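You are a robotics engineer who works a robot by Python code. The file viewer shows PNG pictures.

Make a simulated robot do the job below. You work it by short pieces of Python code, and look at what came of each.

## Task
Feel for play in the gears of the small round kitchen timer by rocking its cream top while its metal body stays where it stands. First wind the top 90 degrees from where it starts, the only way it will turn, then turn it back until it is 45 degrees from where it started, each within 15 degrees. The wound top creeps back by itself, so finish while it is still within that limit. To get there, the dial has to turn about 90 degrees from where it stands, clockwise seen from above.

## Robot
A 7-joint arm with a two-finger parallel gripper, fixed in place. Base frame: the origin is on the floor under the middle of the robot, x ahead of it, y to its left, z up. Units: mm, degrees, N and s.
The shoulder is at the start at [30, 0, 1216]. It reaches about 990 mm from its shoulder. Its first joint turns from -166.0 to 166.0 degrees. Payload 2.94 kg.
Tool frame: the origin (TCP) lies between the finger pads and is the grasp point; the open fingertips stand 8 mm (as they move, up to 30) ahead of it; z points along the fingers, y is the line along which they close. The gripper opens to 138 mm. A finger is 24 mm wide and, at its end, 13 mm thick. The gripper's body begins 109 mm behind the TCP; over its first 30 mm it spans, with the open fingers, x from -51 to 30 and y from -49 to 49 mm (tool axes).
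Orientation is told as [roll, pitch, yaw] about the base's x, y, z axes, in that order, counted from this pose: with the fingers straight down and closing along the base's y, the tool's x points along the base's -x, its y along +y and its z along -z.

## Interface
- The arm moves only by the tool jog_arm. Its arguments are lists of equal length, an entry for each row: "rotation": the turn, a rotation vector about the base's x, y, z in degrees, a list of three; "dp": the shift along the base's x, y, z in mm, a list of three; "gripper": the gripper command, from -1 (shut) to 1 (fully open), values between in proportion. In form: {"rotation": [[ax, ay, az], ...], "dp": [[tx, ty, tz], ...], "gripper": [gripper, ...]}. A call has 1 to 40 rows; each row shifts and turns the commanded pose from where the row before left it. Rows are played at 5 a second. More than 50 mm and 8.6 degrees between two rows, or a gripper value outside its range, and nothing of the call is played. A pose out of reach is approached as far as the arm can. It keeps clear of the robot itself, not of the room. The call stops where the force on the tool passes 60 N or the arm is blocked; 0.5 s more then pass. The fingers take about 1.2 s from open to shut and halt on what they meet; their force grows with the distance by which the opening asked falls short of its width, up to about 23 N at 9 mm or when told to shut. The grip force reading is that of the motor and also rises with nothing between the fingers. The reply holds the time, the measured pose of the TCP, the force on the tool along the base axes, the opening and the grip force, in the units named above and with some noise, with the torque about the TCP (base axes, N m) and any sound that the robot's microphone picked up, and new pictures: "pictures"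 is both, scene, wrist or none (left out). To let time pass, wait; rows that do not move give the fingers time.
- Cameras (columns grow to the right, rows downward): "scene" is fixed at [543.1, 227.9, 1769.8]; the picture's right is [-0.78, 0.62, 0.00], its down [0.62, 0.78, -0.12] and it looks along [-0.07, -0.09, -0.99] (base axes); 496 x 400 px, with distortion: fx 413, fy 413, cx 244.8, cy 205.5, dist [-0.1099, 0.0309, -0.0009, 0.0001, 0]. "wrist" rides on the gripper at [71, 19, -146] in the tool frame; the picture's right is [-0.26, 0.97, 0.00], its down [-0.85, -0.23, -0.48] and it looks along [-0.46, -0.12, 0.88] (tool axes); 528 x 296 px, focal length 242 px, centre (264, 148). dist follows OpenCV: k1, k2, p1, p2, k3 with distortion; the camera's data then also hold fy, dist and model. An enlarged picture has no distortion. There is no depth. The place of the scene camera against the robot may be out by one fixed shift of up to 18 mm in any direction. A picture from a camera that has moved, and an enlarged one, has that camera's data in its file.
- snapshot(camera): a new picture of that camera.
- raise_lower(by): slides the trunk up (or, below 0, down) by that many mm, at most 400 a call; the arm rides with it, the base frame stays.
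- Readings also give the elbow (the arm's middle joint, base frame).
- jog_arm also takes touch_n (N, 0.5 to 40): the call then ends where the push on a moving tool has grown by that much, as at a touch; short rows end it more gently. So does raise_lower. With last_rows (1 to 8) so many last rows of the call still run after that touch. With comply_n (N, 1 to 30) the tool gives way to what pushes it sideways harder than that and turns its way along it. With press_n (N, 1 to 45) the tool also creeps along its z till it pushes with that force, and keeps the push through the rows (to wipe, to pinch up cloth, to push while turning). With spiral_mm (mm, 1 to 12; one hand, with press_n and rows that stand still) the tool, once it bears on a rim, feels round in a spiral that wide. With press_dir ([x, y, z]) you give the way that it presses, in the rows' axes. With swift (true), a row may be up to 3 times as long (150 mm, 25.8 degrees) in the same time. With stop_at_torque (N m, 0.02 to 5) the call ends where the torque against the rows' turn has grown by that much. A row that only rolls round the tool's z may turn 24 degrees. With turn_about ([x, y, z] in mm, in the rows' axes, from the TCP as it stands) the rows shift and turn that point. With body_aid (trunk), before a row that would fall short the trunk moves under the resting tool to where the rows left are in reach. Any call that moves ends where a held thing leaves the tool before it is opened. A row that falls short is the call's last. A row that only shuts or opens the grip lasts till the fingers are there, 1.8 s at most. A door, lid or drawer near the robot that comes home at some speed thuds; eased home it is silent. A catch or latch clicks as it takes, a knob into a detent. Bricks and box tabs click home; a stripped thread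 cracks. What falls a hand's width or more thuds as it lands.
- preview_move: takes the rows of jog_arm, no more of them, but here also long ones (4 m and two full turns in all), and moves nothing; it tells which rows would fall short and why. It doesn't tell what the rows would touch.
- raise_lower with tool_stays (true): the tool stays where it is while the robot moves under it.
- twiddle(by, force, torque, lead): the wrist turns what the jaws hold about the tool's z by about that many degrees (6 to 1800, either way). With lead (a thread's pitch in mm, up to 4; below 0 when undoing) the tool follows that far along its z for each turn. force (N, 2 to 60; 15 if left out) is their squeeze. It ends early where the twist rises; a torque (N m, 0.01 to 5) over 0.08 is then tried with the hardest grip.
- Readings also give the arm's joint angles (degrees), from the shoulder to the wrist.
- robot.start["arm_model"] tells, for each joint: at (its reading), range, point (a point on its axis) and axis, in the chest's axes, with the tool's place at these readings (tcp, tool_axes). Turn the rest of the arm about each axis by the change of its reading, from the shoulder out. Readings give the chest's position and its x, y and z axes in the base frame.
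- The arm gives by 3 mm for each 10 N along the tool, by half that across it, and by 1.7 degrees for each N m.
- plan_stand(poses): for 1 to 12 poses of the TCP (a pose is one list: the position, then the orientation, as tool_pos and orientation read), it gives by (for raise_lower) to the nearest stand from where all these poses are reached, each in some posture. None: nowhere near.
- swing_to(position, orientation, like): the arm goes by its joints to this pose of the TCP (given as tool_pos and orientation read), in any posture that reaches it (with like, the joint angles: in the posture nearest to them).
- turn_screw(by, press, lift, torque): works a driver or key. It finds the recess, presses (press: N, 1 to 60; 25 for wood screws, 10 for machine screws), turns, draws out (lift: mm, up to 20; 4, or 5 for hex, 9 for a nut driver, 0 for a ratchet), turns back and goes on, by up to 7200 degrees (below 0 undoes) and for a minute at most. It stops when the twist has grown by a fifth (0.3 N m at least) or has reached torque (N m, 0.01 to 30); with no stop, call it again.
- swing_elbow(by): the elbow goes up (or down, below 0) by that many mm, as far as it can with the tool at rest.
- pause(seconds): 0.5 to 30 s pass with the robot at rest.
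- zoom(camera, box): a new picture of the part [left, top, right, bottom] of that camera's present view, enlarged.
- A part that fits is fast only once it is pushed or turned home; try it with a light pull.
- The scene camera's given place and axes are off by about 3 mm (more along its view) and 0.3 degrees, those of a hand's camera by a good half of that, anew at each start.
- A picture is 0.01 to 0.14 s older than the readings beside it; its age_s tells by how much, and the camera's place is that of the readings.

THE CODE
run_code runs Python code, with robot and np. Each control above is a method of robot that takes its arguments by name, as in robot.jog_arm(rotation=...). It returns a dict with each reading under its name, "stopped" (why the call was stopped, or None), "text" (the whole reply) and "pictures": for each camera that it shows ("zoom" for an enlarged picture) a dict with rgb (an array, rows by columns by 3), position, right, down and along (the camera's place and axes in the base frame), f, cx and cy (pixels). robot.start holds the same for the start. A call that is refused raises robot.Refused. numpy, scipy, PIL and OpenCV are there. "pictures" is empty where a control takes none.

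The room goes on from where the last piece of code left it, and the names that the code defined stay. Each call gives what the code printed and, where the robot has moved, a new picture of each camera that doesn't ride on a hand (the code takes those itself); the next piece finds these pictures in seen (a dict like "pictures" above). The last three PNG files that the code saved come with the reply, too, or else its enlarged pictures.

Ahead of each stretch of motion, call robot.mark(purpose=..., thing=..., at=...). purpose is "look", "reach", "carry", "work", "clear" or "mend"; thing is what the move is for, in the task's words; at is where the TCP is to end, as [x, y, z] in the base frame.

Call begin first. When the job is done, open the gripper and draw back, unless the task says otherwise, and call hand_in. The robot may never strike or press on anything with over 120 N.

Request:
begin()

```text
The code runs in /workdir/runs/start0.
t: 0.0
tool_pos: [434.3, -80.3, 1149.0]
orientation: [0.0, -0.2, 0.1]
contact_force: [-0.4, 1.1, 0.6]
wrist_torque: [0.02, -0.01, -0.01]
opening: 138.1
grasp_force: 0.1
joint angles: [11.3, 9.2, 0.0, 110.8, 0.0, 60.0, -11.3]
elbow: [118.8, -17.3, 1565.0]
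trunk travel left (down, up): [-437.0, 17.0]
chest position: [0.3, -0.1, 1216.6]
chest axes: [[1.0, 0.0004, 0.0], [-0.0004, 1.0, 0.0], [0.0, 0.0, 1.0]]
at 0 s; pictures: scene
```

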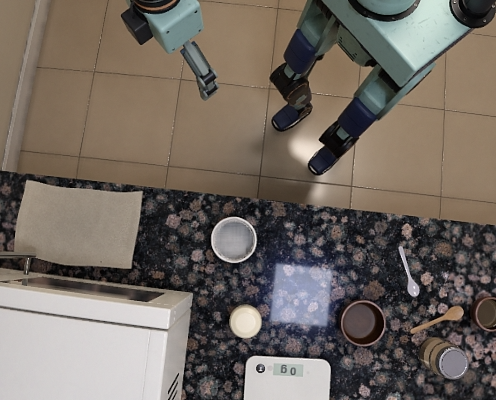

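```python
from PIL import Image
import json
print({k:v for k,v in robot.start.items() if k not in ('pictures','text')})
s=robot.snapshot(camera='scene'); sc=s['pictures']['scene']
print({k:v for k,v in sc.items() if k!='rgb'})
Image.fromarray(sc['rgb']).resize((1240,1000),Image.LANCZOS).save('scene.png')
z=robot.zoom(camera='scene',box=[205,285,285,357]); zz=z['pictures']['zoom']
print({k:v for k,v in zz.items() if k!='rgb'}, zz['rgb'].shape)
Image.fromarray(zz['rgb']).save('z.png')
w=robot.snapshot(camera='wrist'); ww=w['pictures']['wrist']
print({k:v for k,v in ww.items() if k!='rgb'})
Image.fromarray(ww['rgb']).resize((1056,592),Image.LANCZOS).save('w.png')
```

```text
{'stopped': None, 't': 0.0, 'tool_pos': [434.3, -80.3, 1149.0], 'orientation': [0.0, -0.2, 0.1], 'contact_force': [-0.4, 1.1, 0.6], 'wrist_torque': [0.02, -0.01, -0.01], 'opening': 138.1, 'grasp_force': 0.1, 'joint angles': [11.3, 9.2, 0.0, 110.8, 0.0, 60.0, -11.3], 'elbow': [118.8, -17.3, 1565.0], 'trunk travel left (down, up)': [-437.0, 17.0], 'chest position': [0.3, -0.1, 1216.6], 'chest axes': [[1.0, 0.0004, 0.0], [-0.0004, 1.0, 0.0], [0.0, 0.0, 1.0]], 'arm_model': {'at': [11.31, 9.19, 0.03, 110.77, -0.01, 60.05, -11.3], 'range': [[-164.0, 164.0], [-84.0, 118.0], [-147.0, 147.0], [2.0, 147.0], [-164.0, 164.0], [-115.0, 115.0], [-172.0, 172.0]], 'point': [[30.0, 0.0, -140.0], [30.0, 0.0, 0.0], [46.9, -3.4, 106.6], [119.5, -17.9, 349.9], [231.4, -40.2, 323.6], [433.6, -80.5, 204.8], [433.6, -80.5, 134.8]], 'axis': [[0.0, 0.0, -1.0], [0.1961, 0.9806, 0.0], [0.1566, -0.0313, 0.9872], [0.1956, 0.9807, 0.0001], [0.8497, -0.1694, -0.4994], [0.1955, 0.9807, 0.0], [-0.0001, 0.0, -1.0]], 'slides': [False, False, False, False, False, False, False], 'tcp': [433.6, -80.5, -67.2], 'tool_axes': [[-1.0, -0.0005, 0.0001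], [-0.0005, 1.0, 0.0], [-0.0001, 0.0, -1.0]]}}
{'position': array([ 543.1,  227.9, 1769.8]), 'right': array([-0.7808,  0.6248,  0.    ]), 'down': array([ 0.6204,  0.7752, -0.1191]), 'along': array([-0.0744, -0.093 , -0.9929]), 'f': 413.0, 'cx': 244.8, 'cy': 205.5, 'fy': 413.0, 'dist': array([-1.099e-01,  3.090e-02, -9.000e-04,  1.000e-04,  0.000e+00]), 'model': 'radial', 'age_s': 0.035}
{'position': array([ 543.1,  227.9, 1769.8]), 'right': array([-0.7808,  0.6248,  0.    ]), 'down': array([ 0.6204,  0.7752, -0.1191]), 'along': array([-0.0744, -0.093 , -0.9929]), 'f': 2192.8, 'cx': 246.9, 'cy': -424.1, 'age_s': 0.035} (394, 496, 3)
{'position': array([ 364.1,  -62.1, 1294. ]), 'right': array([ 2.617e-01,  9.652e-01, -8.000e-04]), 'down': array([ 0.8488, -0.2297,  0.4761]), 'along': array([ 0.4593, -0.1253, -0.8794]), 'f': 242.3, 'cx': 264.0, 'cy': 148.0, 'age_s': 0.044}
at 0 s; pictures: scene.png, z.png, w.png
```

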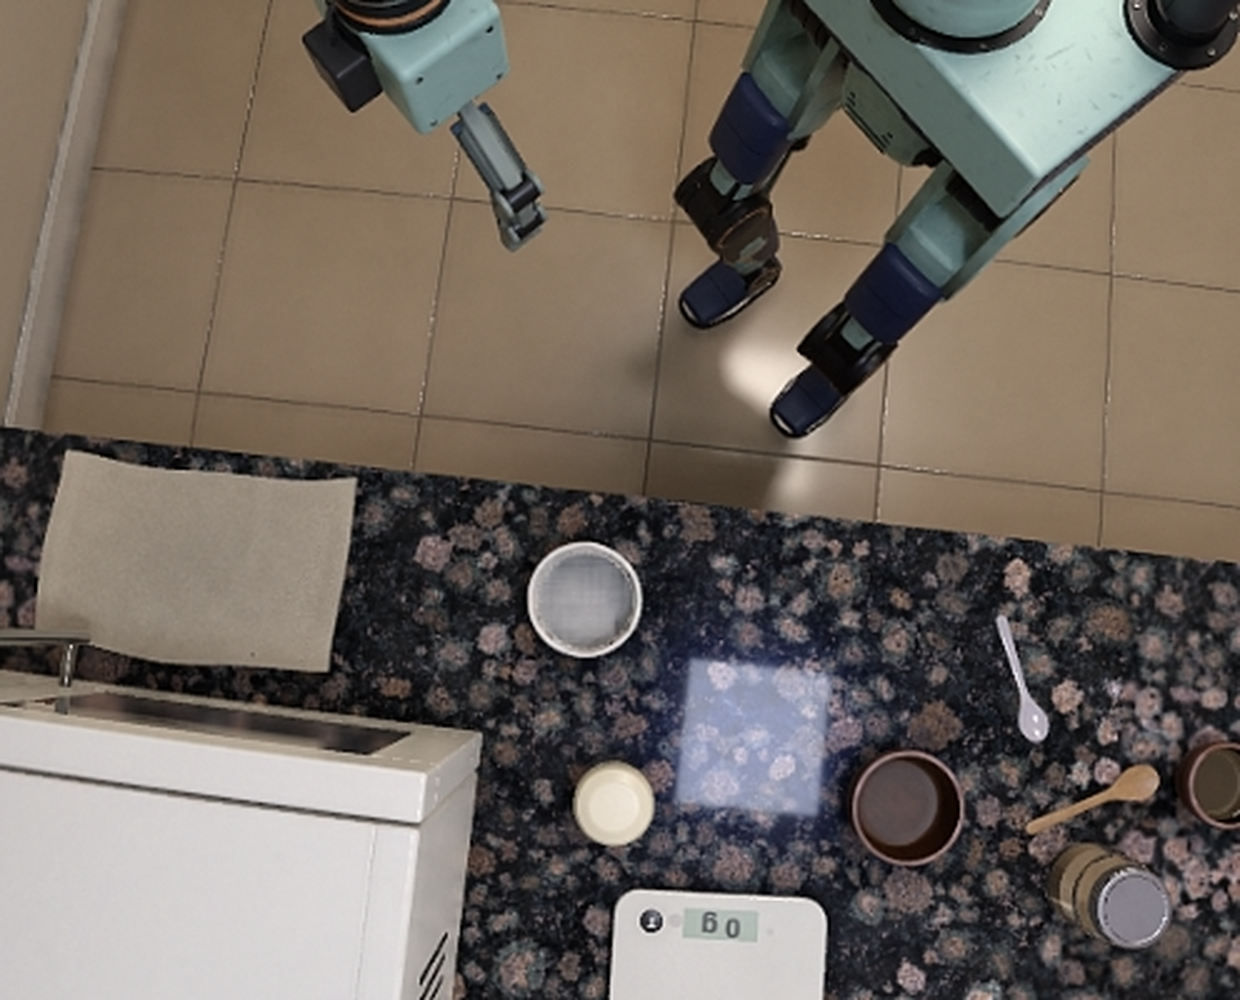

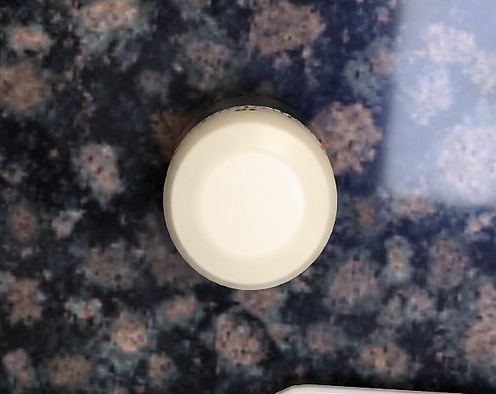

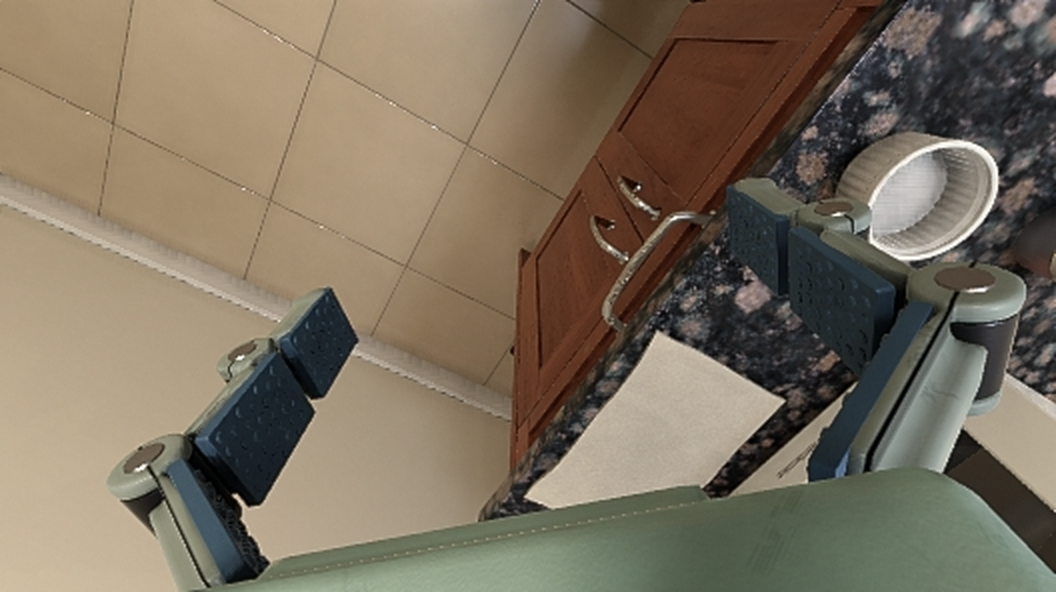

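```python
import cv2
def ray(c,u,v):
    if 'dist' in c:
        K=np.array([[c['f'],0,c['cx']],[0,c.get('fy',c['f']),c['cy']],[0,0,1]])
        x,y=cv2.undistortPoints(np.array([[[u,v]]],float),K,np.array(c['dist']))[0,0]
    else:
        x,y=(u-c['cx'])/c['f'],(v-c['cy'])/c['f']
    d=x*np.array(c['right'])+y*np.array(c['down'])+np.array(c['along'])
    return np.array(c['position']),d/np.linalg.norm(d)
def tri(rs):
    A=np.zeros((3,3));b=np.zeros(3)
    for o,d in rs:
        M=np.eye(3)-np.outer(d,d);A+=M;b+=M@o
    p=np.linalg.solve(A,b)
    return p,[np.linalg.norm(np.cross(p-o,d)) for o,d in rs]
def atz(c,u,v,z):
    o,d=ray(c,u,v);return o+d*(z-o[2])/d[2]
def proj(c,p):
    q=np.array(p)-c['position'];x=q@c['right']/(q@c['along']);y=q@c['down']/(q@c['along'])
    return c['cx']+c['f']*x,c['cy']+c['f']*y
for a,b in [((356,478),(657,332)),((329,671),(785,401)),((66,451),(524,496)),((585,599),(930,199))]:
    print(tri([ray(sc,a[0]/2.5-.5,a[1]/2.5-.5),ray(ww,b[0]/2-.5,b[1]/2-.5)]))
for z in (850,900,920,950,980):
    print(z,atz(zz,250,200,z),np.linalg.norm(atz(zz,163,200,z)-atz(zz,338,200,z)))
z=robot.zoom(camera='scene',box=[220,300,272,342]); z2=z['pictures']['zoom']
Image.fromarray(z2['rgb']).resize((992,800),Image.LANCZOS).save('z.png')
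```

```text
(array([628.56308793, -11.75381334, 915.37817568]), [np.float64(0.39411740870781137), np.float64(0.3941174087079287)])
(array([744.62272802, 101.95264454, 914.14275231]), [np.float64(0.4103264115477135), np.float64(0.41032641154763033)])
(array([ 815.21113574, -191.92766965,  911.72269842]), [np.float64(1.457200471950797), np.float64(1.4572004719507976)])
(array([540.83845198, 189.74375859, 952.21577322]), [np.float64(0.277510093873787), np.float64(0.27751009387381936)])
850 [633.63822148 343.02354528 850.        ] 71.4912343361281
900 [628.71659605 336.76547041 900.        ] 67.60499633133746
920 [626.74794588 334.26224047 920.        ] 66.05050112942124
950 [623.79497062 330.50739554 950.        ] 63.71875832654689
980 [620.84199535 326.75255062 980.        ] 61.38701552367244
at 0 s; pictures: z.png
```

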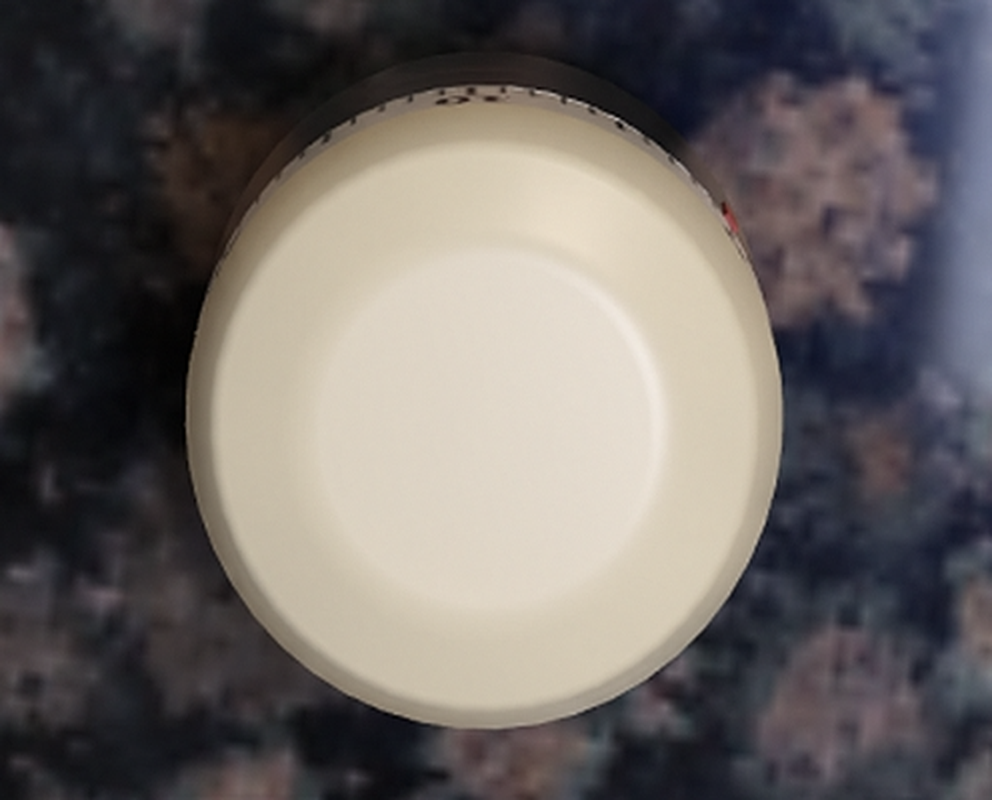

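```python
from scipy.spatial.transform import Rotation as R
print('microwave corner',atz(sc,192,293,922),atz(sc,170,309,1175),atz(sc,161,399,1175))
r=robot.preview_move(rotation=[[0,0,50],[0,0,0],[0,0,0],[0,0,-90],[0,0,45]],dp=[[106,345,-89],[83,65,-30],[0,0,-65],[0,0,0],[0,0,0]],gripper=[.4,.4,.4,0,0])
print(r['text'])
print(robot.plan_stand(poses=[[623,330,965,0,0,50],[623,330,965,0,0,-40],[623,330,1060,0,0,0]])['text'])
```

```text
microwave corner [675.10885093 221.24326518 922.        ] [ 674.3965441   221.54531083 1175.        ] [ 762.96503591  313.21019745 1175.        ]
every row is in reach
by: None
at 0 s; pictures: scene
```

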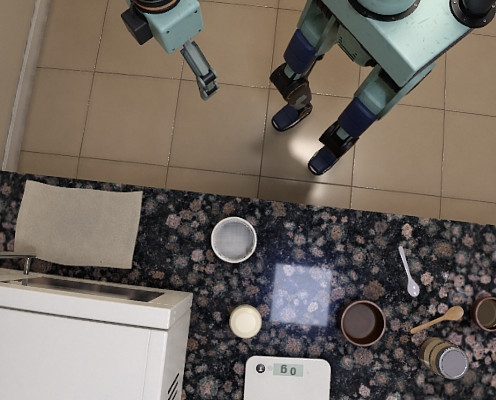

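```python
for P in ([[623,330,965,0,0,50]],[[623,330,965,0,0,-40]],[[623,330,1030,0,0,0]],[[623,330,1060,0,0,0]],[[600,320,965,0,0,0]]):
    print(P,robot.plan_stand(poses=P)['text'])
for tgt in ([623,330,1060],[623,330,1030],[635,340,1030],[635,340,965],[645,345,965],[655,350,965]):
    r=robot.preview_move(rotation=[[0,0,50],[0,0,0]],dp=[[106,345,-89],list(np.array(tgt,float)-[540,265,1060])],gripper=[.4,.4])
    print(tgt,r['text'])
```

```text
[[623, 330, 965, 0, 0, 50]] by: None
[[623, 330, 965, 0, 0, -40]] by: None
[[623, 330, 1030, 0, 0, 0]] by: None
[[623, 330, 1060, 0, 0, 0]] by: None
[[600, 320, 965, 0, 0, 0]] by: 0.0
[623, 330, 1060] every row is in reach
[623, 330, 1030] every row is in reach
[635, 340, 1030] every row is in reach
[635, 340, 965] every row is in reach
[645, 345, 965] every row is in reach
[655, 350, 965] every row is in reach
at 0 s; pictures: scene
```

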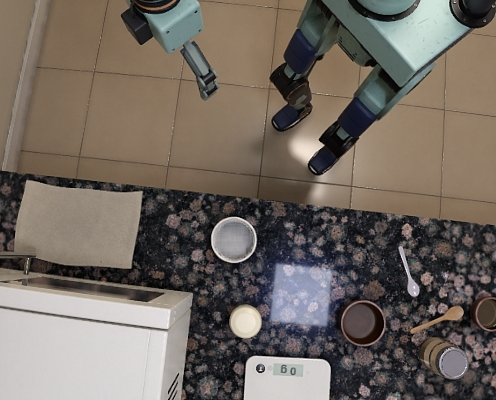

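```python
def show(r):
    print({k:r[k] for k in r if k in ('stopped','t','tool_pos','orientation','contact_force','wrist_torque','opening','grasp_force','joint angles','chest position','sound')})
def gcmd(mm): return mm/69.-1
def ease(n):
    t=np.linspace(0,1,n+1); return t*t*(3-2*t)
def bez(pts,s):
    P=[np.array(p,float)[None]*np.ones((len(s),1)) for p in pts]
    while len(P)>1: P=[a*(1-s[:,None])+b*s[:,None] for a,b in zip(P[:-1],P[1:])]
    return P[0]
def path(pts,rot,g0,g1,n,**kw):
    s=ease(n); P=bez(pts,s)
    return robot.jog_arm(rotation=(np.diff(s)[:,None]*np.array(rot,float)).tolist(),dp=np.diff(P,axis=0).tolist(),gripper=(g0+(g1-g0)*s[1:]).tolist(),**kw)
robot.mark(purpose='reach',thing='cream top of the kitchen timer',at=[623,330,975])
r=path([[434.3,-80.3,1149],[450,170,1110],[545,272,1055]],[0,0,50],1,gcmd(92),16,pictures='wrist')
show(r); r1=r
w1=r['pictures']['wrist']; Image.fromarray(w1['rgb']).resize((1056,592),Image.LANCZOS).save('w.png')
u,v=proj(w1,[623,330,945]); print(u,v)
z=robot.zoom(camera='wrist',box=[int(u-80),int(v-45),int(u+80),int(v+45)]); wz1=z['pictures']['zoom']
print({k:v for k,v in wz1.items() if k!='rgb'},wz1['rgb'].shape)
Image.fromarray(wz1['rgb']).resize((wz1['rgb'].shape[1]*2,wz1['rgb'].shape[0]*2),Image.LANCZOS).save('z.png')
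```

```text
{'stopped': None, 't': 3.7, 'tool_pos': [544.0, 271.7, 1055.6], 'orientation': [-0.1, 0.0, 49.8], 'contact_force': [-0.4, -0.3, -0.4], 'wrist_torque': [0.02, 0.01, -0.01], 'opening': 92.0, 'grasp_force': 0.1, 'joint angles': [-17.0, 41.5, 17.1, 78.8, -12.8, 61.7, -13.7], 'chest position': [0.2, -0.2, 1216.6]}
267.5015642353952 170.57243227927424
{'position': array([ 484.7,  228.6, 1202.1]), 'right': array([-5.708e-01,  8.211e-01, -5.000e-04]), 'down': array([0.7223, 0.5024, 0.4752]), 'along': array([ 0.3904,  0.2709, -0.8799]), 'f': 797.0, 'cx': 254.1, 'cy': 75.6, 'age_s': 0.028} (296, 528, 3)
at 4 s; pictures: scene, w.png, z.png
```

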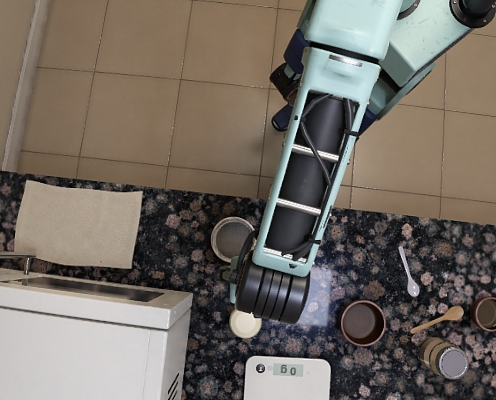

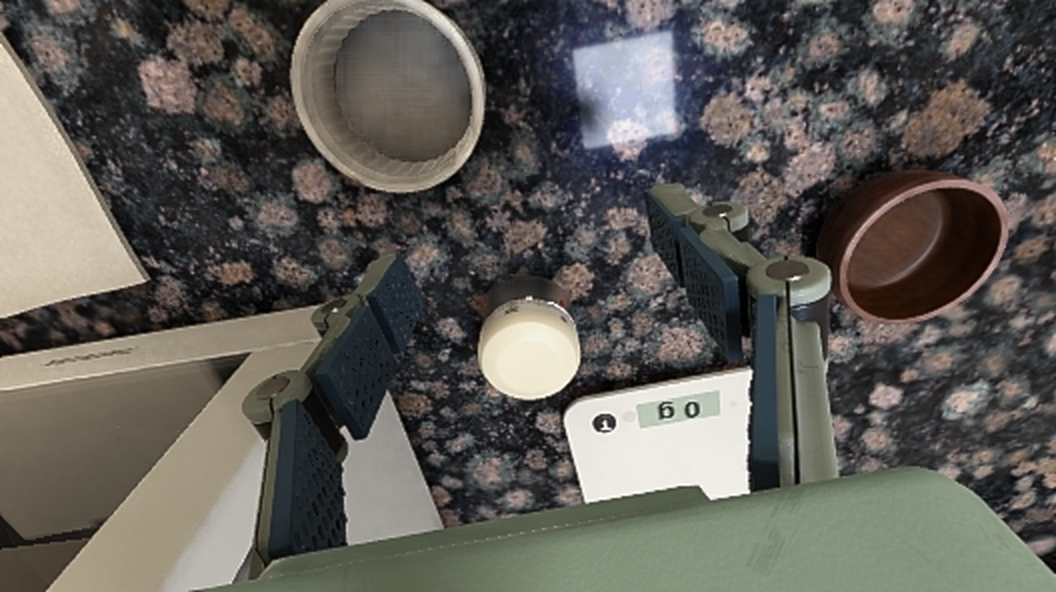

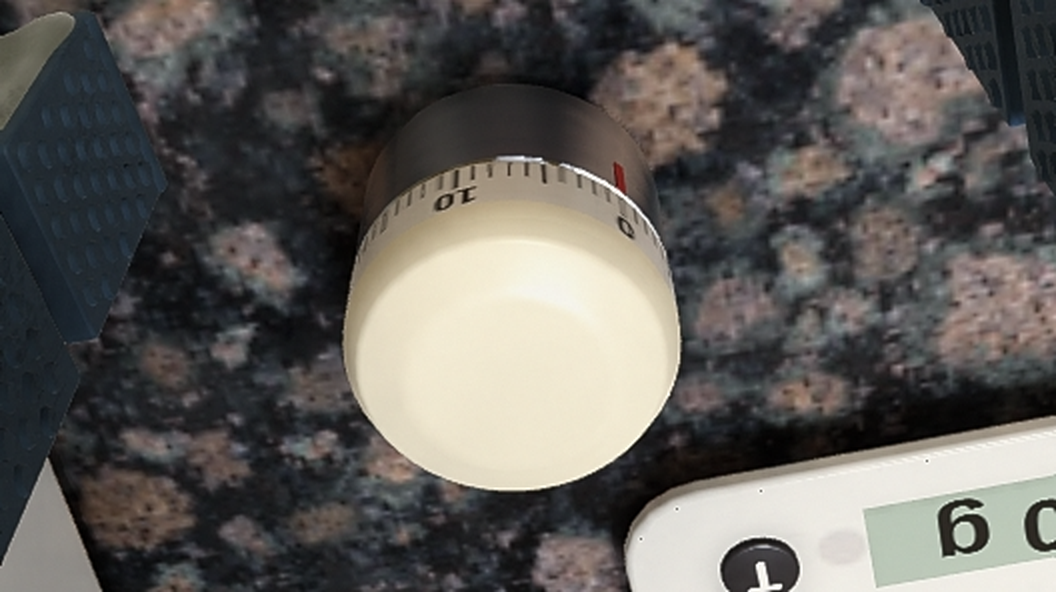

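```python
def projN(c,P):
    q=np.asarray(P)-c['position'];d=q@c['along'];x=q@c['right']/d;y=q@c['down']/d
    if 'dist' in c:
        k1,k2,p1,p2,k3=c['dist'];r2=x*x+y*y;k=1+k1*r2+k2*r2*r2
        x,y=x*k+2*p1*x*y+p2*(r2+2*x*x),y*k+p1*(r2+2*y*y)+2*p2*x*y
    return np.stack([c['cx']+c['f']*x,c['cy']+c['f']*y],-1)
def ortho(c,z,x0,x1,y0,y1,s=1.):
    X,Y=np.meshgrid(np.arange(x0,x1,s),np.arange(y1,y0,-s))
    uv=projN(c,np.stack([X,Y,np.full_like(X,z)],-1)).astype(np.float32)-.5
    return cv2.remap(c['rgb'],uv[...,0],uv[...,1],cv2.INTER_CUBIC)
ims=[ortho(c,912,400,800,0,500) for c in (sc,ww,w1)]
Image.fromarray(np.hstack(ims)).save('o.png')
print(tri([ray(w1,147/2,282/2),ray(ww,785/2,401/2)]))
print(tri([ray(w1,147/2,282/2),ray(sc,329/2.5,671/2.5)]))
z=robot.zoom(camera='wrist',box=[202,133,326,203]); wz2=z['pictures']['zoom']
Image.fromarray(wz2['rgb']).resize((528*3,296*3),Image.LANCZOS).save('z.png')
```

```text
(array([748.2330501 , 103.08646754, 913.43774154]), [np.float64(0.676233730855229), np.float64(0.6762337308552095)])
(array([743.01959779, 105.11720377, 919.90642413]), [np.float64(0.5691132371912905), np.float64(0.5691132371911573)])
at 4 s; pictures: o.png, z.png
```

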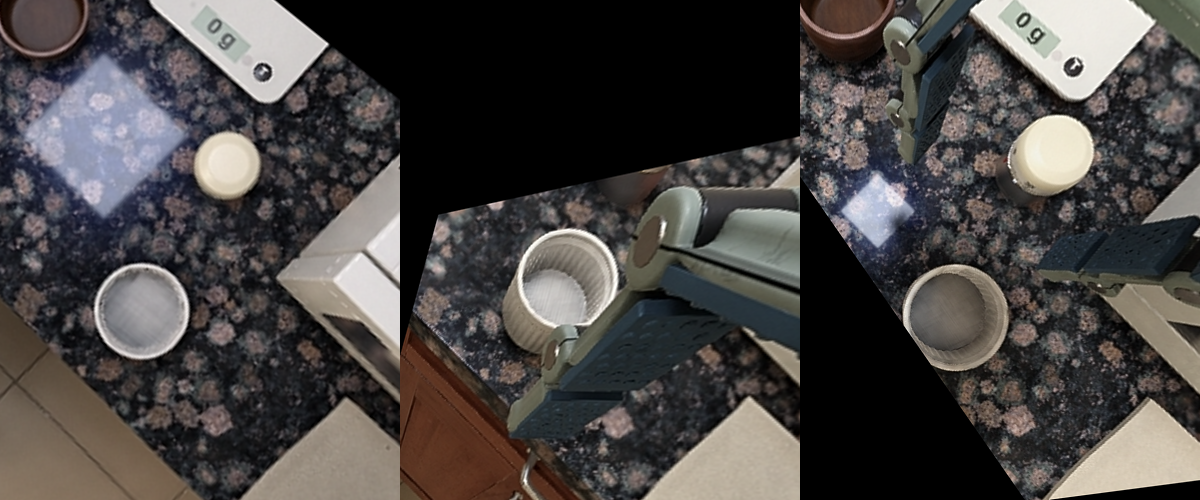

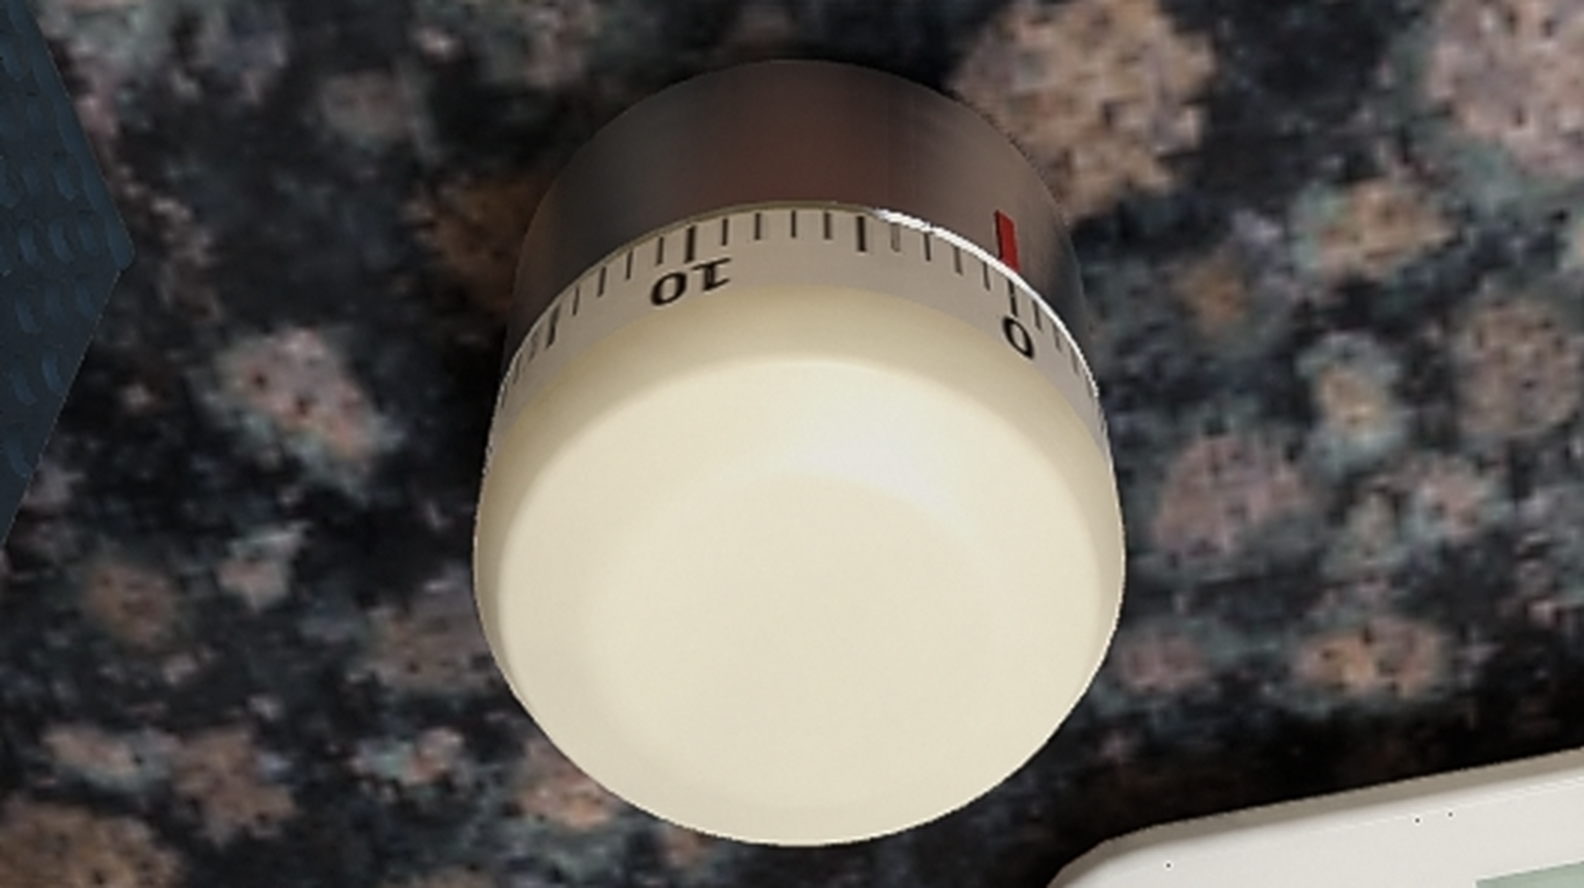

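```python
from scipy.optimize import least_squares
def g(im): return cv2.GaussianBlur(cv2.cvtColor(im,cv2.COLOR_RGB2GRAY).astype(np.float32),(0,0),2)
for z in (904,908,910,912,916):
    a=g(ortho(ww,z,600,690,40,120,.5)); b=g(ortho(w1,z,585,705,25,135,.5)); c=g(ortho(sc,z,600,690,40,120,.5))
    out=[]
    for t in (a,c):
        m=cv2.matchTemplate(b,t,cv2.TM_CCOEFF_NORMED); _,mx,_,l=cv2.minMaxLoc(m); out.append((round(mx,2),(l[0]-30)/2,-(l[1]-30)/2))
    print(z,out)
foot=np.array([(600,132),(680,82),(790,59),(880,68),(960,103),(1020,155)])/3
seam=np.array([(520,350),(570,283),(650,232),(720,208),(800,201),(880,210),(950,235),(1010,272),(1060,325),(1092,385)])/3
sh=np.array([(500,590),(530,480),(620,405),(720,368),(810,358),(900,370),(1000,420),(1070,495),(1100,590)])/3
top=np.array([(800,474),(900,490),(700,500),(640,555),(975,570),(615,650)])/3
def cfit(c,pts,z):
    P=np.array([atz(c,u,v,z)[:2] for u,v in pts])
    s=least_squares(lambda p:np.linalg.norm(P-p[:2],axis=1)-p[2],[*P.mean(0)+[10,8],30]);return s.x.round(1),np.abs(s.fun).max().round(2)
print('foot',cfit(wz2,foot,910))
for z in (930,935,940,945): print('seam',z,cfit(wz2,seam,z))
for z in (955,960,965,970): print('sh',z,cfit(wz2,sh,z))
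for z in (960,965,970,975): print('top',z,cfit(wz2,top,z))
# scene circles
shs=np.array([(212,420),(487,140),(760,420),(487,708),(293,222),(680,222),(293,622),(680,622)])/2
print('scene shoulder',cfit(z2,shs,960))
outs=np.array([(186,420),(783,420),(487,729),(275,640),(697,635)])/2
print('scene outer',cfit(z2,outs,955))
tops=np.array([(312,425),(665,425),(490,243),(490,610)])/2
print('scene top',cfit(z2,tops,968))
# fingertips in tool frame
def Rtool(o): return R.from_euler('xyz',o,degrees=True).as_matrix()@np.diag([-1,1,-1.])
def intool(r,c,u,v,y):
    o,d=ray(c,u,v);M=Rtool(r['orientation']);o=M.T@(o-r['tool_pos']);d=M.T@d
    return (o+d*(y-o[1])/d[1]).round(1)
print('open138',intool(w,ww,329/2,288/2,-69),intool(w,ww,358/2,340/2,-69),intool(w,ww,322/2,398/2,-69))
print('open92',intool(r1,w1,400/2,254/2,-46),intool(r1,w1,424/2,305/2,-46),intool(r1,w1,402/2,353/2,-46))
```

```text
904 [(0.89, 0.5, -4.5), (0.97, 6.0, -3.0)]
908 [(0.89, 1.0, -1.0), (0.97, 4.0, -1.5)]
910 [(0.89, 1.5, 0.5), (0.97, 3.5, -1.0)]
912 [(0.89, 2.0, 2.0), (0.97, 2.5, 0.0)]
916 [(0.9, 2.5, 5.5), (0.96, 0.5, 1.0)]
foot (array([625.6, 327.4,  30.2]), np.float64(0.08))
seam 930 (array([632.7, 332. ,  32.4]), np.float64(0.15))
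seam 935 (array([630. , 330.1,  31.8]), np.float64(0.14))
seam 940 (array([627.2, 328.2,  31.2]), np.float64(0.14))
seam 945 (array([624.5, 326.3,  30.6]), np.float64(0.14))
sh 955 (array([633.1, 332.4,  29.8]), np.float64(0.56))
sh 960 (array([630.1, 330.3,  29.2]), np.float64(0.55))
sh 965 (array([627.1, 328.2,  28.6]), np.float64(0.54))
sh 970 (array([624.1, 326.1,  28. ]), np.float64(0.53))
top 960 (array([631.4, 331.8,  18.3]), np.float64(0.49))
top 965 (array([628.3, 329.6,  17.9]), np.float64(0.48))
top 970 (array([625.3, 327.5,  17.5]), np.float64(0.47))
top 975 (array([622.3, 325.4,  17.1]), np.float64(0.46))
scene shoulder (array([623.5, 330.4,  28.8]), np.float64(0.27))
scene outer (array([624.1, 330.8,  31.4]), np.float64(0.11))
scene top (array([622.8, 329.9,  18.4]), np.float64(0.11))
Traceback (most recent call last):
  File "code7", line 33, in <module>
    print('open138',intool(w,ww,329/2,288/2,-69),intool(w,ww,358/2,340/2,-69),intool(w,ww,322/2,398/2,-69))
                    ~~~~~~^^^^^^^^^^^^^^^^^^^^^^
  File "code7", line 31, in intool
    o,d=ray(c,u,v);M=Rtool(r['orientation']);o=M.T@(o-r['tool_pos']);d=M.T@d
                           ~^^^^^^^^^^^^^^^
KeyError: 'orientation'
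at 4 s; pictures: none, as the robot has not moved
```

```python
w0=robot.start
print('open138',intool(w0,ww,329/2,288/2,-69),intool(w0,ww,358/2,340/2,-69),intool(w0,ww,322/2,398/2,-69))
print('open92',intool(r1,w1,400/2,254/2,-46),intool(r1,w1,424/2,305/2,-46),intool(r1,w1,402/2,353/2,-46))
print('open92 z',intool(r1,wz1,74/2,12/2,-46),intool(r1,wz1,168/2,183/2,-46),intool(r1,wz1,95/2,340/2,-46))
print('right138',intool(w0,ww,727/2,186/2,69),intool(w0,ww,730/2,255/2,69))
print('right92',intool(r1,w1,645/2,192/2,46),intool(r1,w1,654/2,253/2,46))
```

```text
open138 [ 13.4 -69.    4.3] [ -9.6 -69.    5.4] [ -8.4 -69.  -28.7]
open92 [ 15.1 -46.   16.6] [ -8.3 -46.   18.8] [ -6.5 -46.  -16.1]
open92 z [ 16.8 -46.   13.1] [ -8.8 -46.   19. ] [ -6.8 -46.  -16. ]
right138 [11.3 69.  10.2] [-15.   69.   12.8]
right92 [10.4 46.  29.6] [-15.5  46.   30.8]
at 4 s; pictures: none, as the robot has not moved
```

```python
T=np.array([624.8,328.6,975.])
robot.mark(purpose='reach',thing='cream top of the kitchen timer',at=T.tolist())
r=path([[544.2,271.7,1055.5],[615,322,1052],[T[0],T[1],1045],[T[0],T[1],1020],T],[0,0,0],gcmd(92),gcmd(82),10,pictures='wrist')
show(r); r2=r
def look(r,name='z.png'):
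    c=robot.snapshot(camera='wrist')['pictures']['wrist']
    Image.fromarray(c['rgb']).resize((1056,592),Image.LANCZOS).save('w.png')
    u,v=proj(c,[T[0],T[1],950])
    c2=robot.zoom(camera='wrist',box=[int(u-115),int(v-65),int(u+115),int(v+65)])['pictures']['zoom']
    Image.fromarray(c2['rgb']).resize((528*3,296*3),Image.LANCZOS).save(name)
    return c,c2
w2,wz3=look(r)
```

```text
{'stopped': None, 't': 6.2, 'tool_pos': [624.4, 327.8, 975.2], 'orientation': [-0.2, 0.0, 49.9], 'contact_force': [0.1, -0.1, -0.2], 'wrist_torque': [0.03, 0.0, -0.02], 'opening': 81.1, 'grasp_force': 0.0, 'joint angles': [-23.2, 65.2, 15.0, 46.5, -14.7, 69.6, -15.1], 'chest position': [0.3, -0.1, 1216.6]}
at 6 s; pictures: scene, w.png, z.png
```

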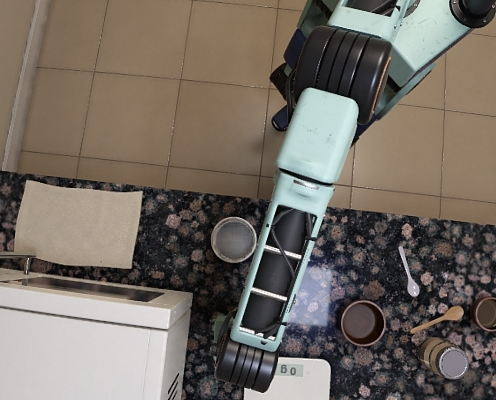

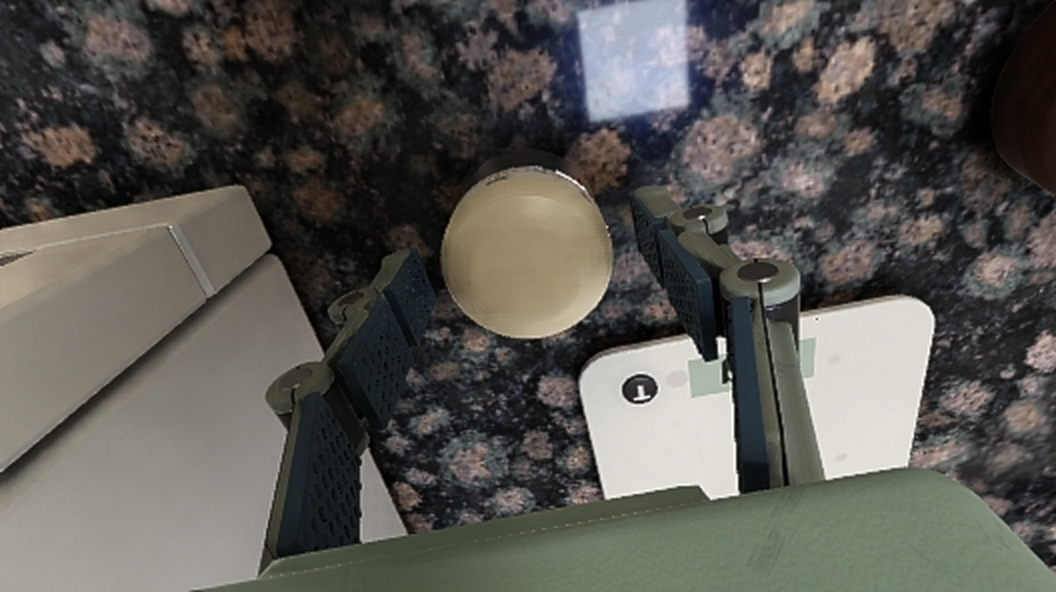

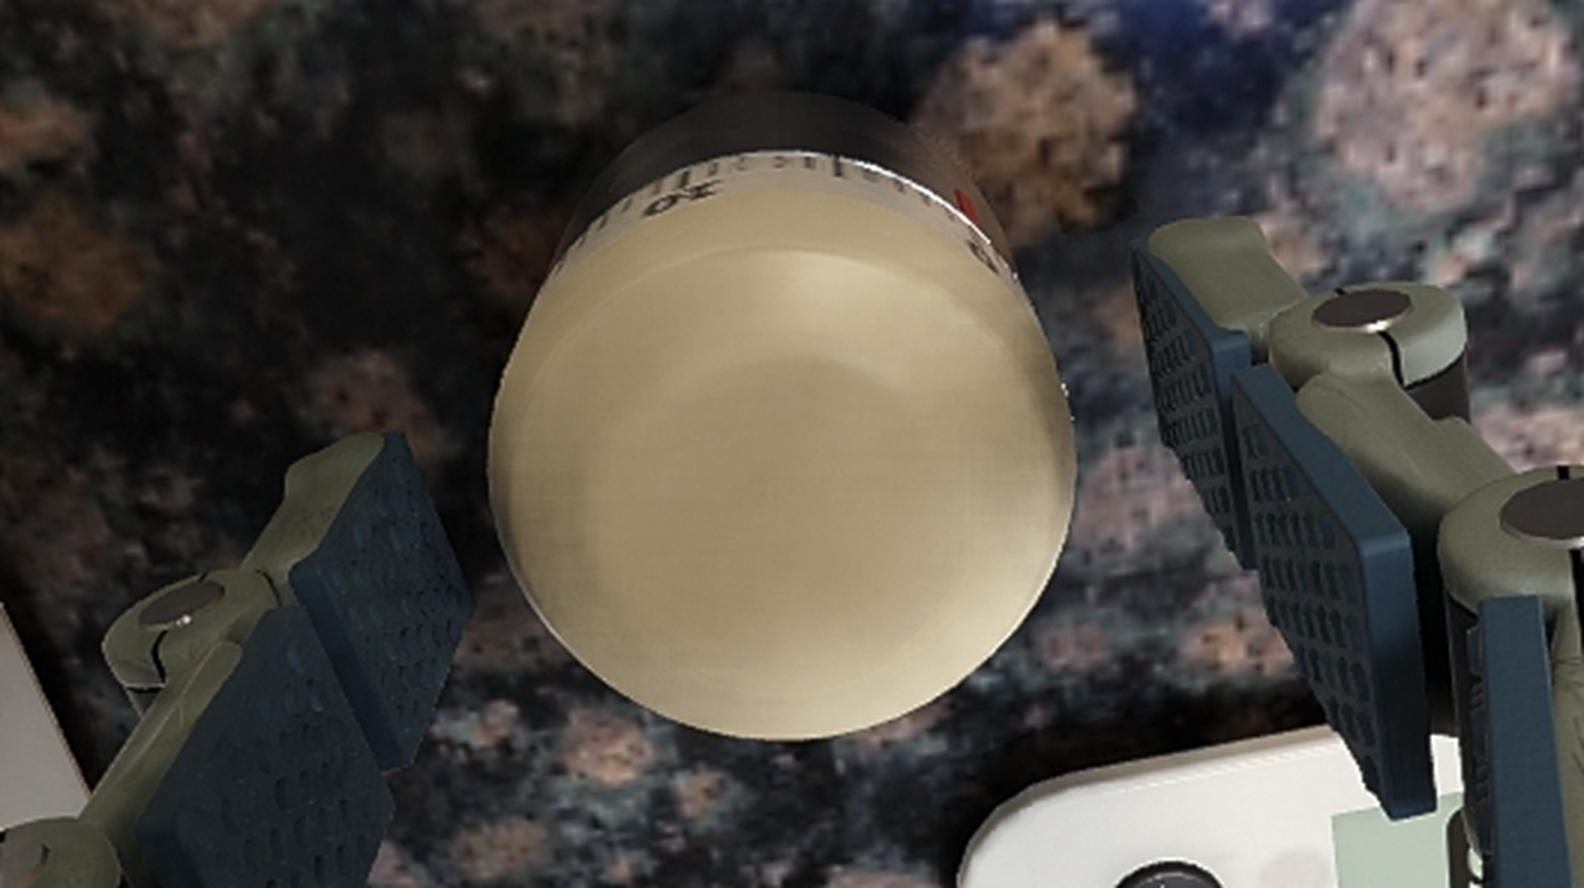

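```python
seam3=np.array([(575,240),(650,181),(720,156),(780,151),(850,161),(900,180),(950,208),(990,243),(1017,281)])/3
for z in (938,940,942.5,945): print(z,cfit(wz3,seam3,z),cfit(wz2,seam,z))
print('mark',tri([ray(wz3,970/3,220/3),ray(wz2,1010/3,266/3)]))
print('L',intool(r2,wz3,403/3,433/3,-41.9),intool(r2,wz3,476/3,607/3,-41.9))
print('R',intool(r2,wz3,1131/3,245/3,39.3),intool(r2,wz3,1155/3,430/3,39.3))
c,_=cfit(wz3,seam3,942.5); print(Rtool(r2['orientation']).T@(np.array([c[0],c[1],942.5])-r2['tool_pos']))
```

```text
938 (array([627.7, 328.7,  31.9]), np.float64(0.22)) (array([628.3, 328.9,  31.4]), np.float64(0.14))
940 (array([627. , 328.2,  31.6]), np.float64(0.22)) (array([627.2, 328.2,  31.2]), np.float64(0.14))
942.5 (array([626.2, 327.6,  31.1]), np.float64(0.21)) (array([625.9, 327.2,  30.9]), np.float64(0.14))
945 (array([625.3, 327. ,  30.7]), np.float64(0.21)) (array([624.5, 326.3,  30.6]), np.float64(0.14))
mark (array([595.14954069, 331.24376403, 941.27544244]), [np.float64(0.05186378462357648), np.float64(0.051863784623691914)])
L [ 11.  -41.9  27.6] [-12.4 -41.9  28.1]
R [14.  39.3 18.8] [-9.8 39.3 25.7]
[-1.00643825 -1.39152977 32.7050566 ]
at 6 s; pictures: none, as the robot has not moved
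```

```python
T=np.array([625.3,328.6,975.])
robot.mark(purpose='reach',thing='cream top of the kitchen timer',at=T.tolist())
r=robot.jog_arm(rotation=[[0,0,0]]*4,dp=[[.7,.8,0],[0,0,0],[0,0,0],[0,0,0]],gripper=[gcmd(72),gcmd(62),-1,-1])
print(r['text']); r3=r
w3,wz4=look(r)
```

```text
t: 7.4
tool_pos: [624.9, 329.1, 975.2]
orientation: [-0.2, 0.0, 49.9]
contact_force: [-0.5, -0.9, -0.2]
mean force: [-0.13, -0.04, 0.2]
wrist_torque: [0.01, -0.03, -0.02]
opening: 61.5
grasp_force: 22.7
joint angles: [-23.3, 65.4, 15.0, 46.0, -14.7, 69.8, -15.1]
elbow: [338.9, 145.6, 1335.9]
joints allow a turn about the tool's z of: [200.0, -170.0]
trunk travel left (down, up): [-437.0, 17.0]
chest position: [0.3, -0.1, 1216.6]
chest axes: [[1.0, 0.0, 0.0], [0.0, 1.0, 0.0], [0.0, 0.0, 1.0]]
at 7 s; pictures: scene, w.png, z.png
```

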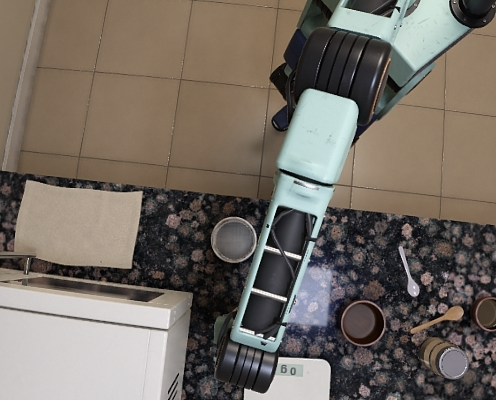

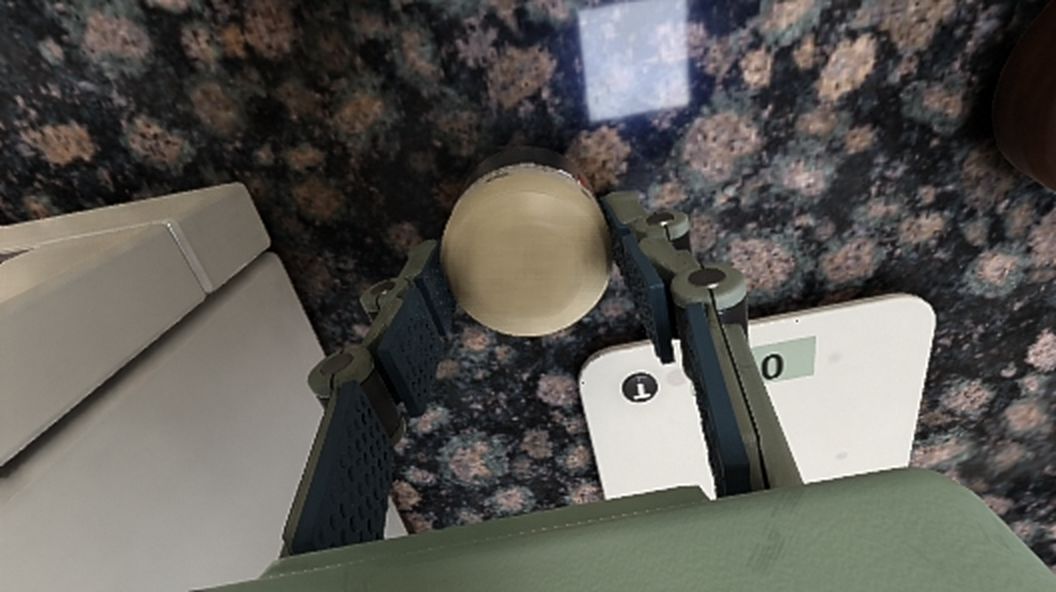

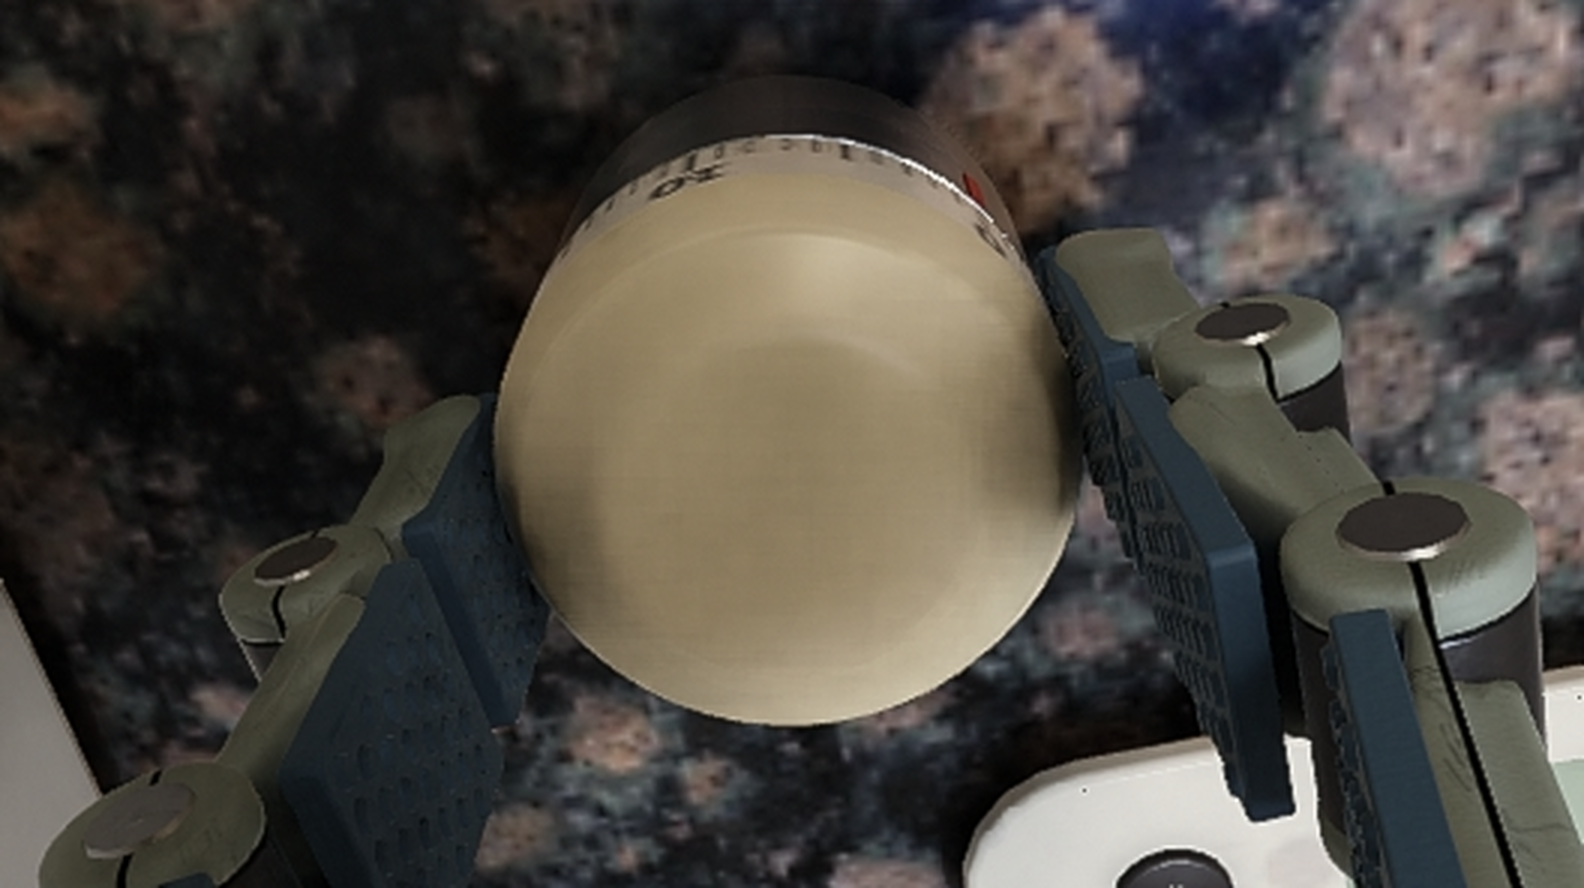

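```python
C=np.array([626.2,327.7])
def redaz(c):
    im=c['rgb'].astype(float)
    m=(im[...,0]>60)&(im[...,0]>2.2*im[...,1])&(im[...,0]>2.2*im[...,2])
    vs,us=np.nonzero(m)
    if len(us)==0: return None
    P=np.array([atz(c,u+.5,v+.5,937)[:2] for u,v in zip(us,vs)])-C
    k=np.abs(np.linalg.norm(P,axis=1)-31)<6
    if not k.any(): return None
    p=np.median(P[k],0); return round(np.degrees(np.arctan2(p[1],p[0]))%360,1),(p+C).round(1),int(k.sum())
print(redaz(wz2),redaz(wz3),redaz(wz4))
robot.mark(purpose='work',thing='cream top of the kitchen timer',at=T.tolist())
a=[0,0,-3,-6,-6,-6,-6,-3]
r=robot.jog_arm(rotation=[[0,0,x] for x in a],dp=[[0,0,0]]*len(a),gripper=[-1]*len(a),press_n=12)
print(r['text']); r4=r
w4,wz5=look(r); print(redaz(wz5))
```

```text
(np.float64(173.9), array([595., 331.]), 77) (np.float64(174.0), array([594.8, 331. ]), 24) (np.float64(175.5), array([593.1, 330.3]), 20)
t: 9.4
tool_pos: [625.2, 329.0, 975.1]
orientation: [-0.2, -0.3, 20.2]
contact_force: [-2.2, -1.1, 11.2]
wrist_torque: [-0.11, 0.0, -0.01]
opening: 61.5
grasp_force: 23.0
joint angles: [-25.3, 65.4, 9.7, 45.5, -9.6, 69.5, 12.7]
elbow: [335.5, 151.5, 1337.8]
joints allow a turn about the tool's z of: [170.0, -200.0]
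trunk travel left (down, up): [-437.0, 17.0]
chest position: [-2.1, -0.1, 1217.1]
chest axes: [[1.0, 0.0, 0.0013], [0.0, 1.0, 0.0007], [-0.0013, -0.0007, 1.0]]
(np.float64(173.2), array([592.1, 331.7]), 30)
at 9 s; pictures: scene, w.png, z.png
```

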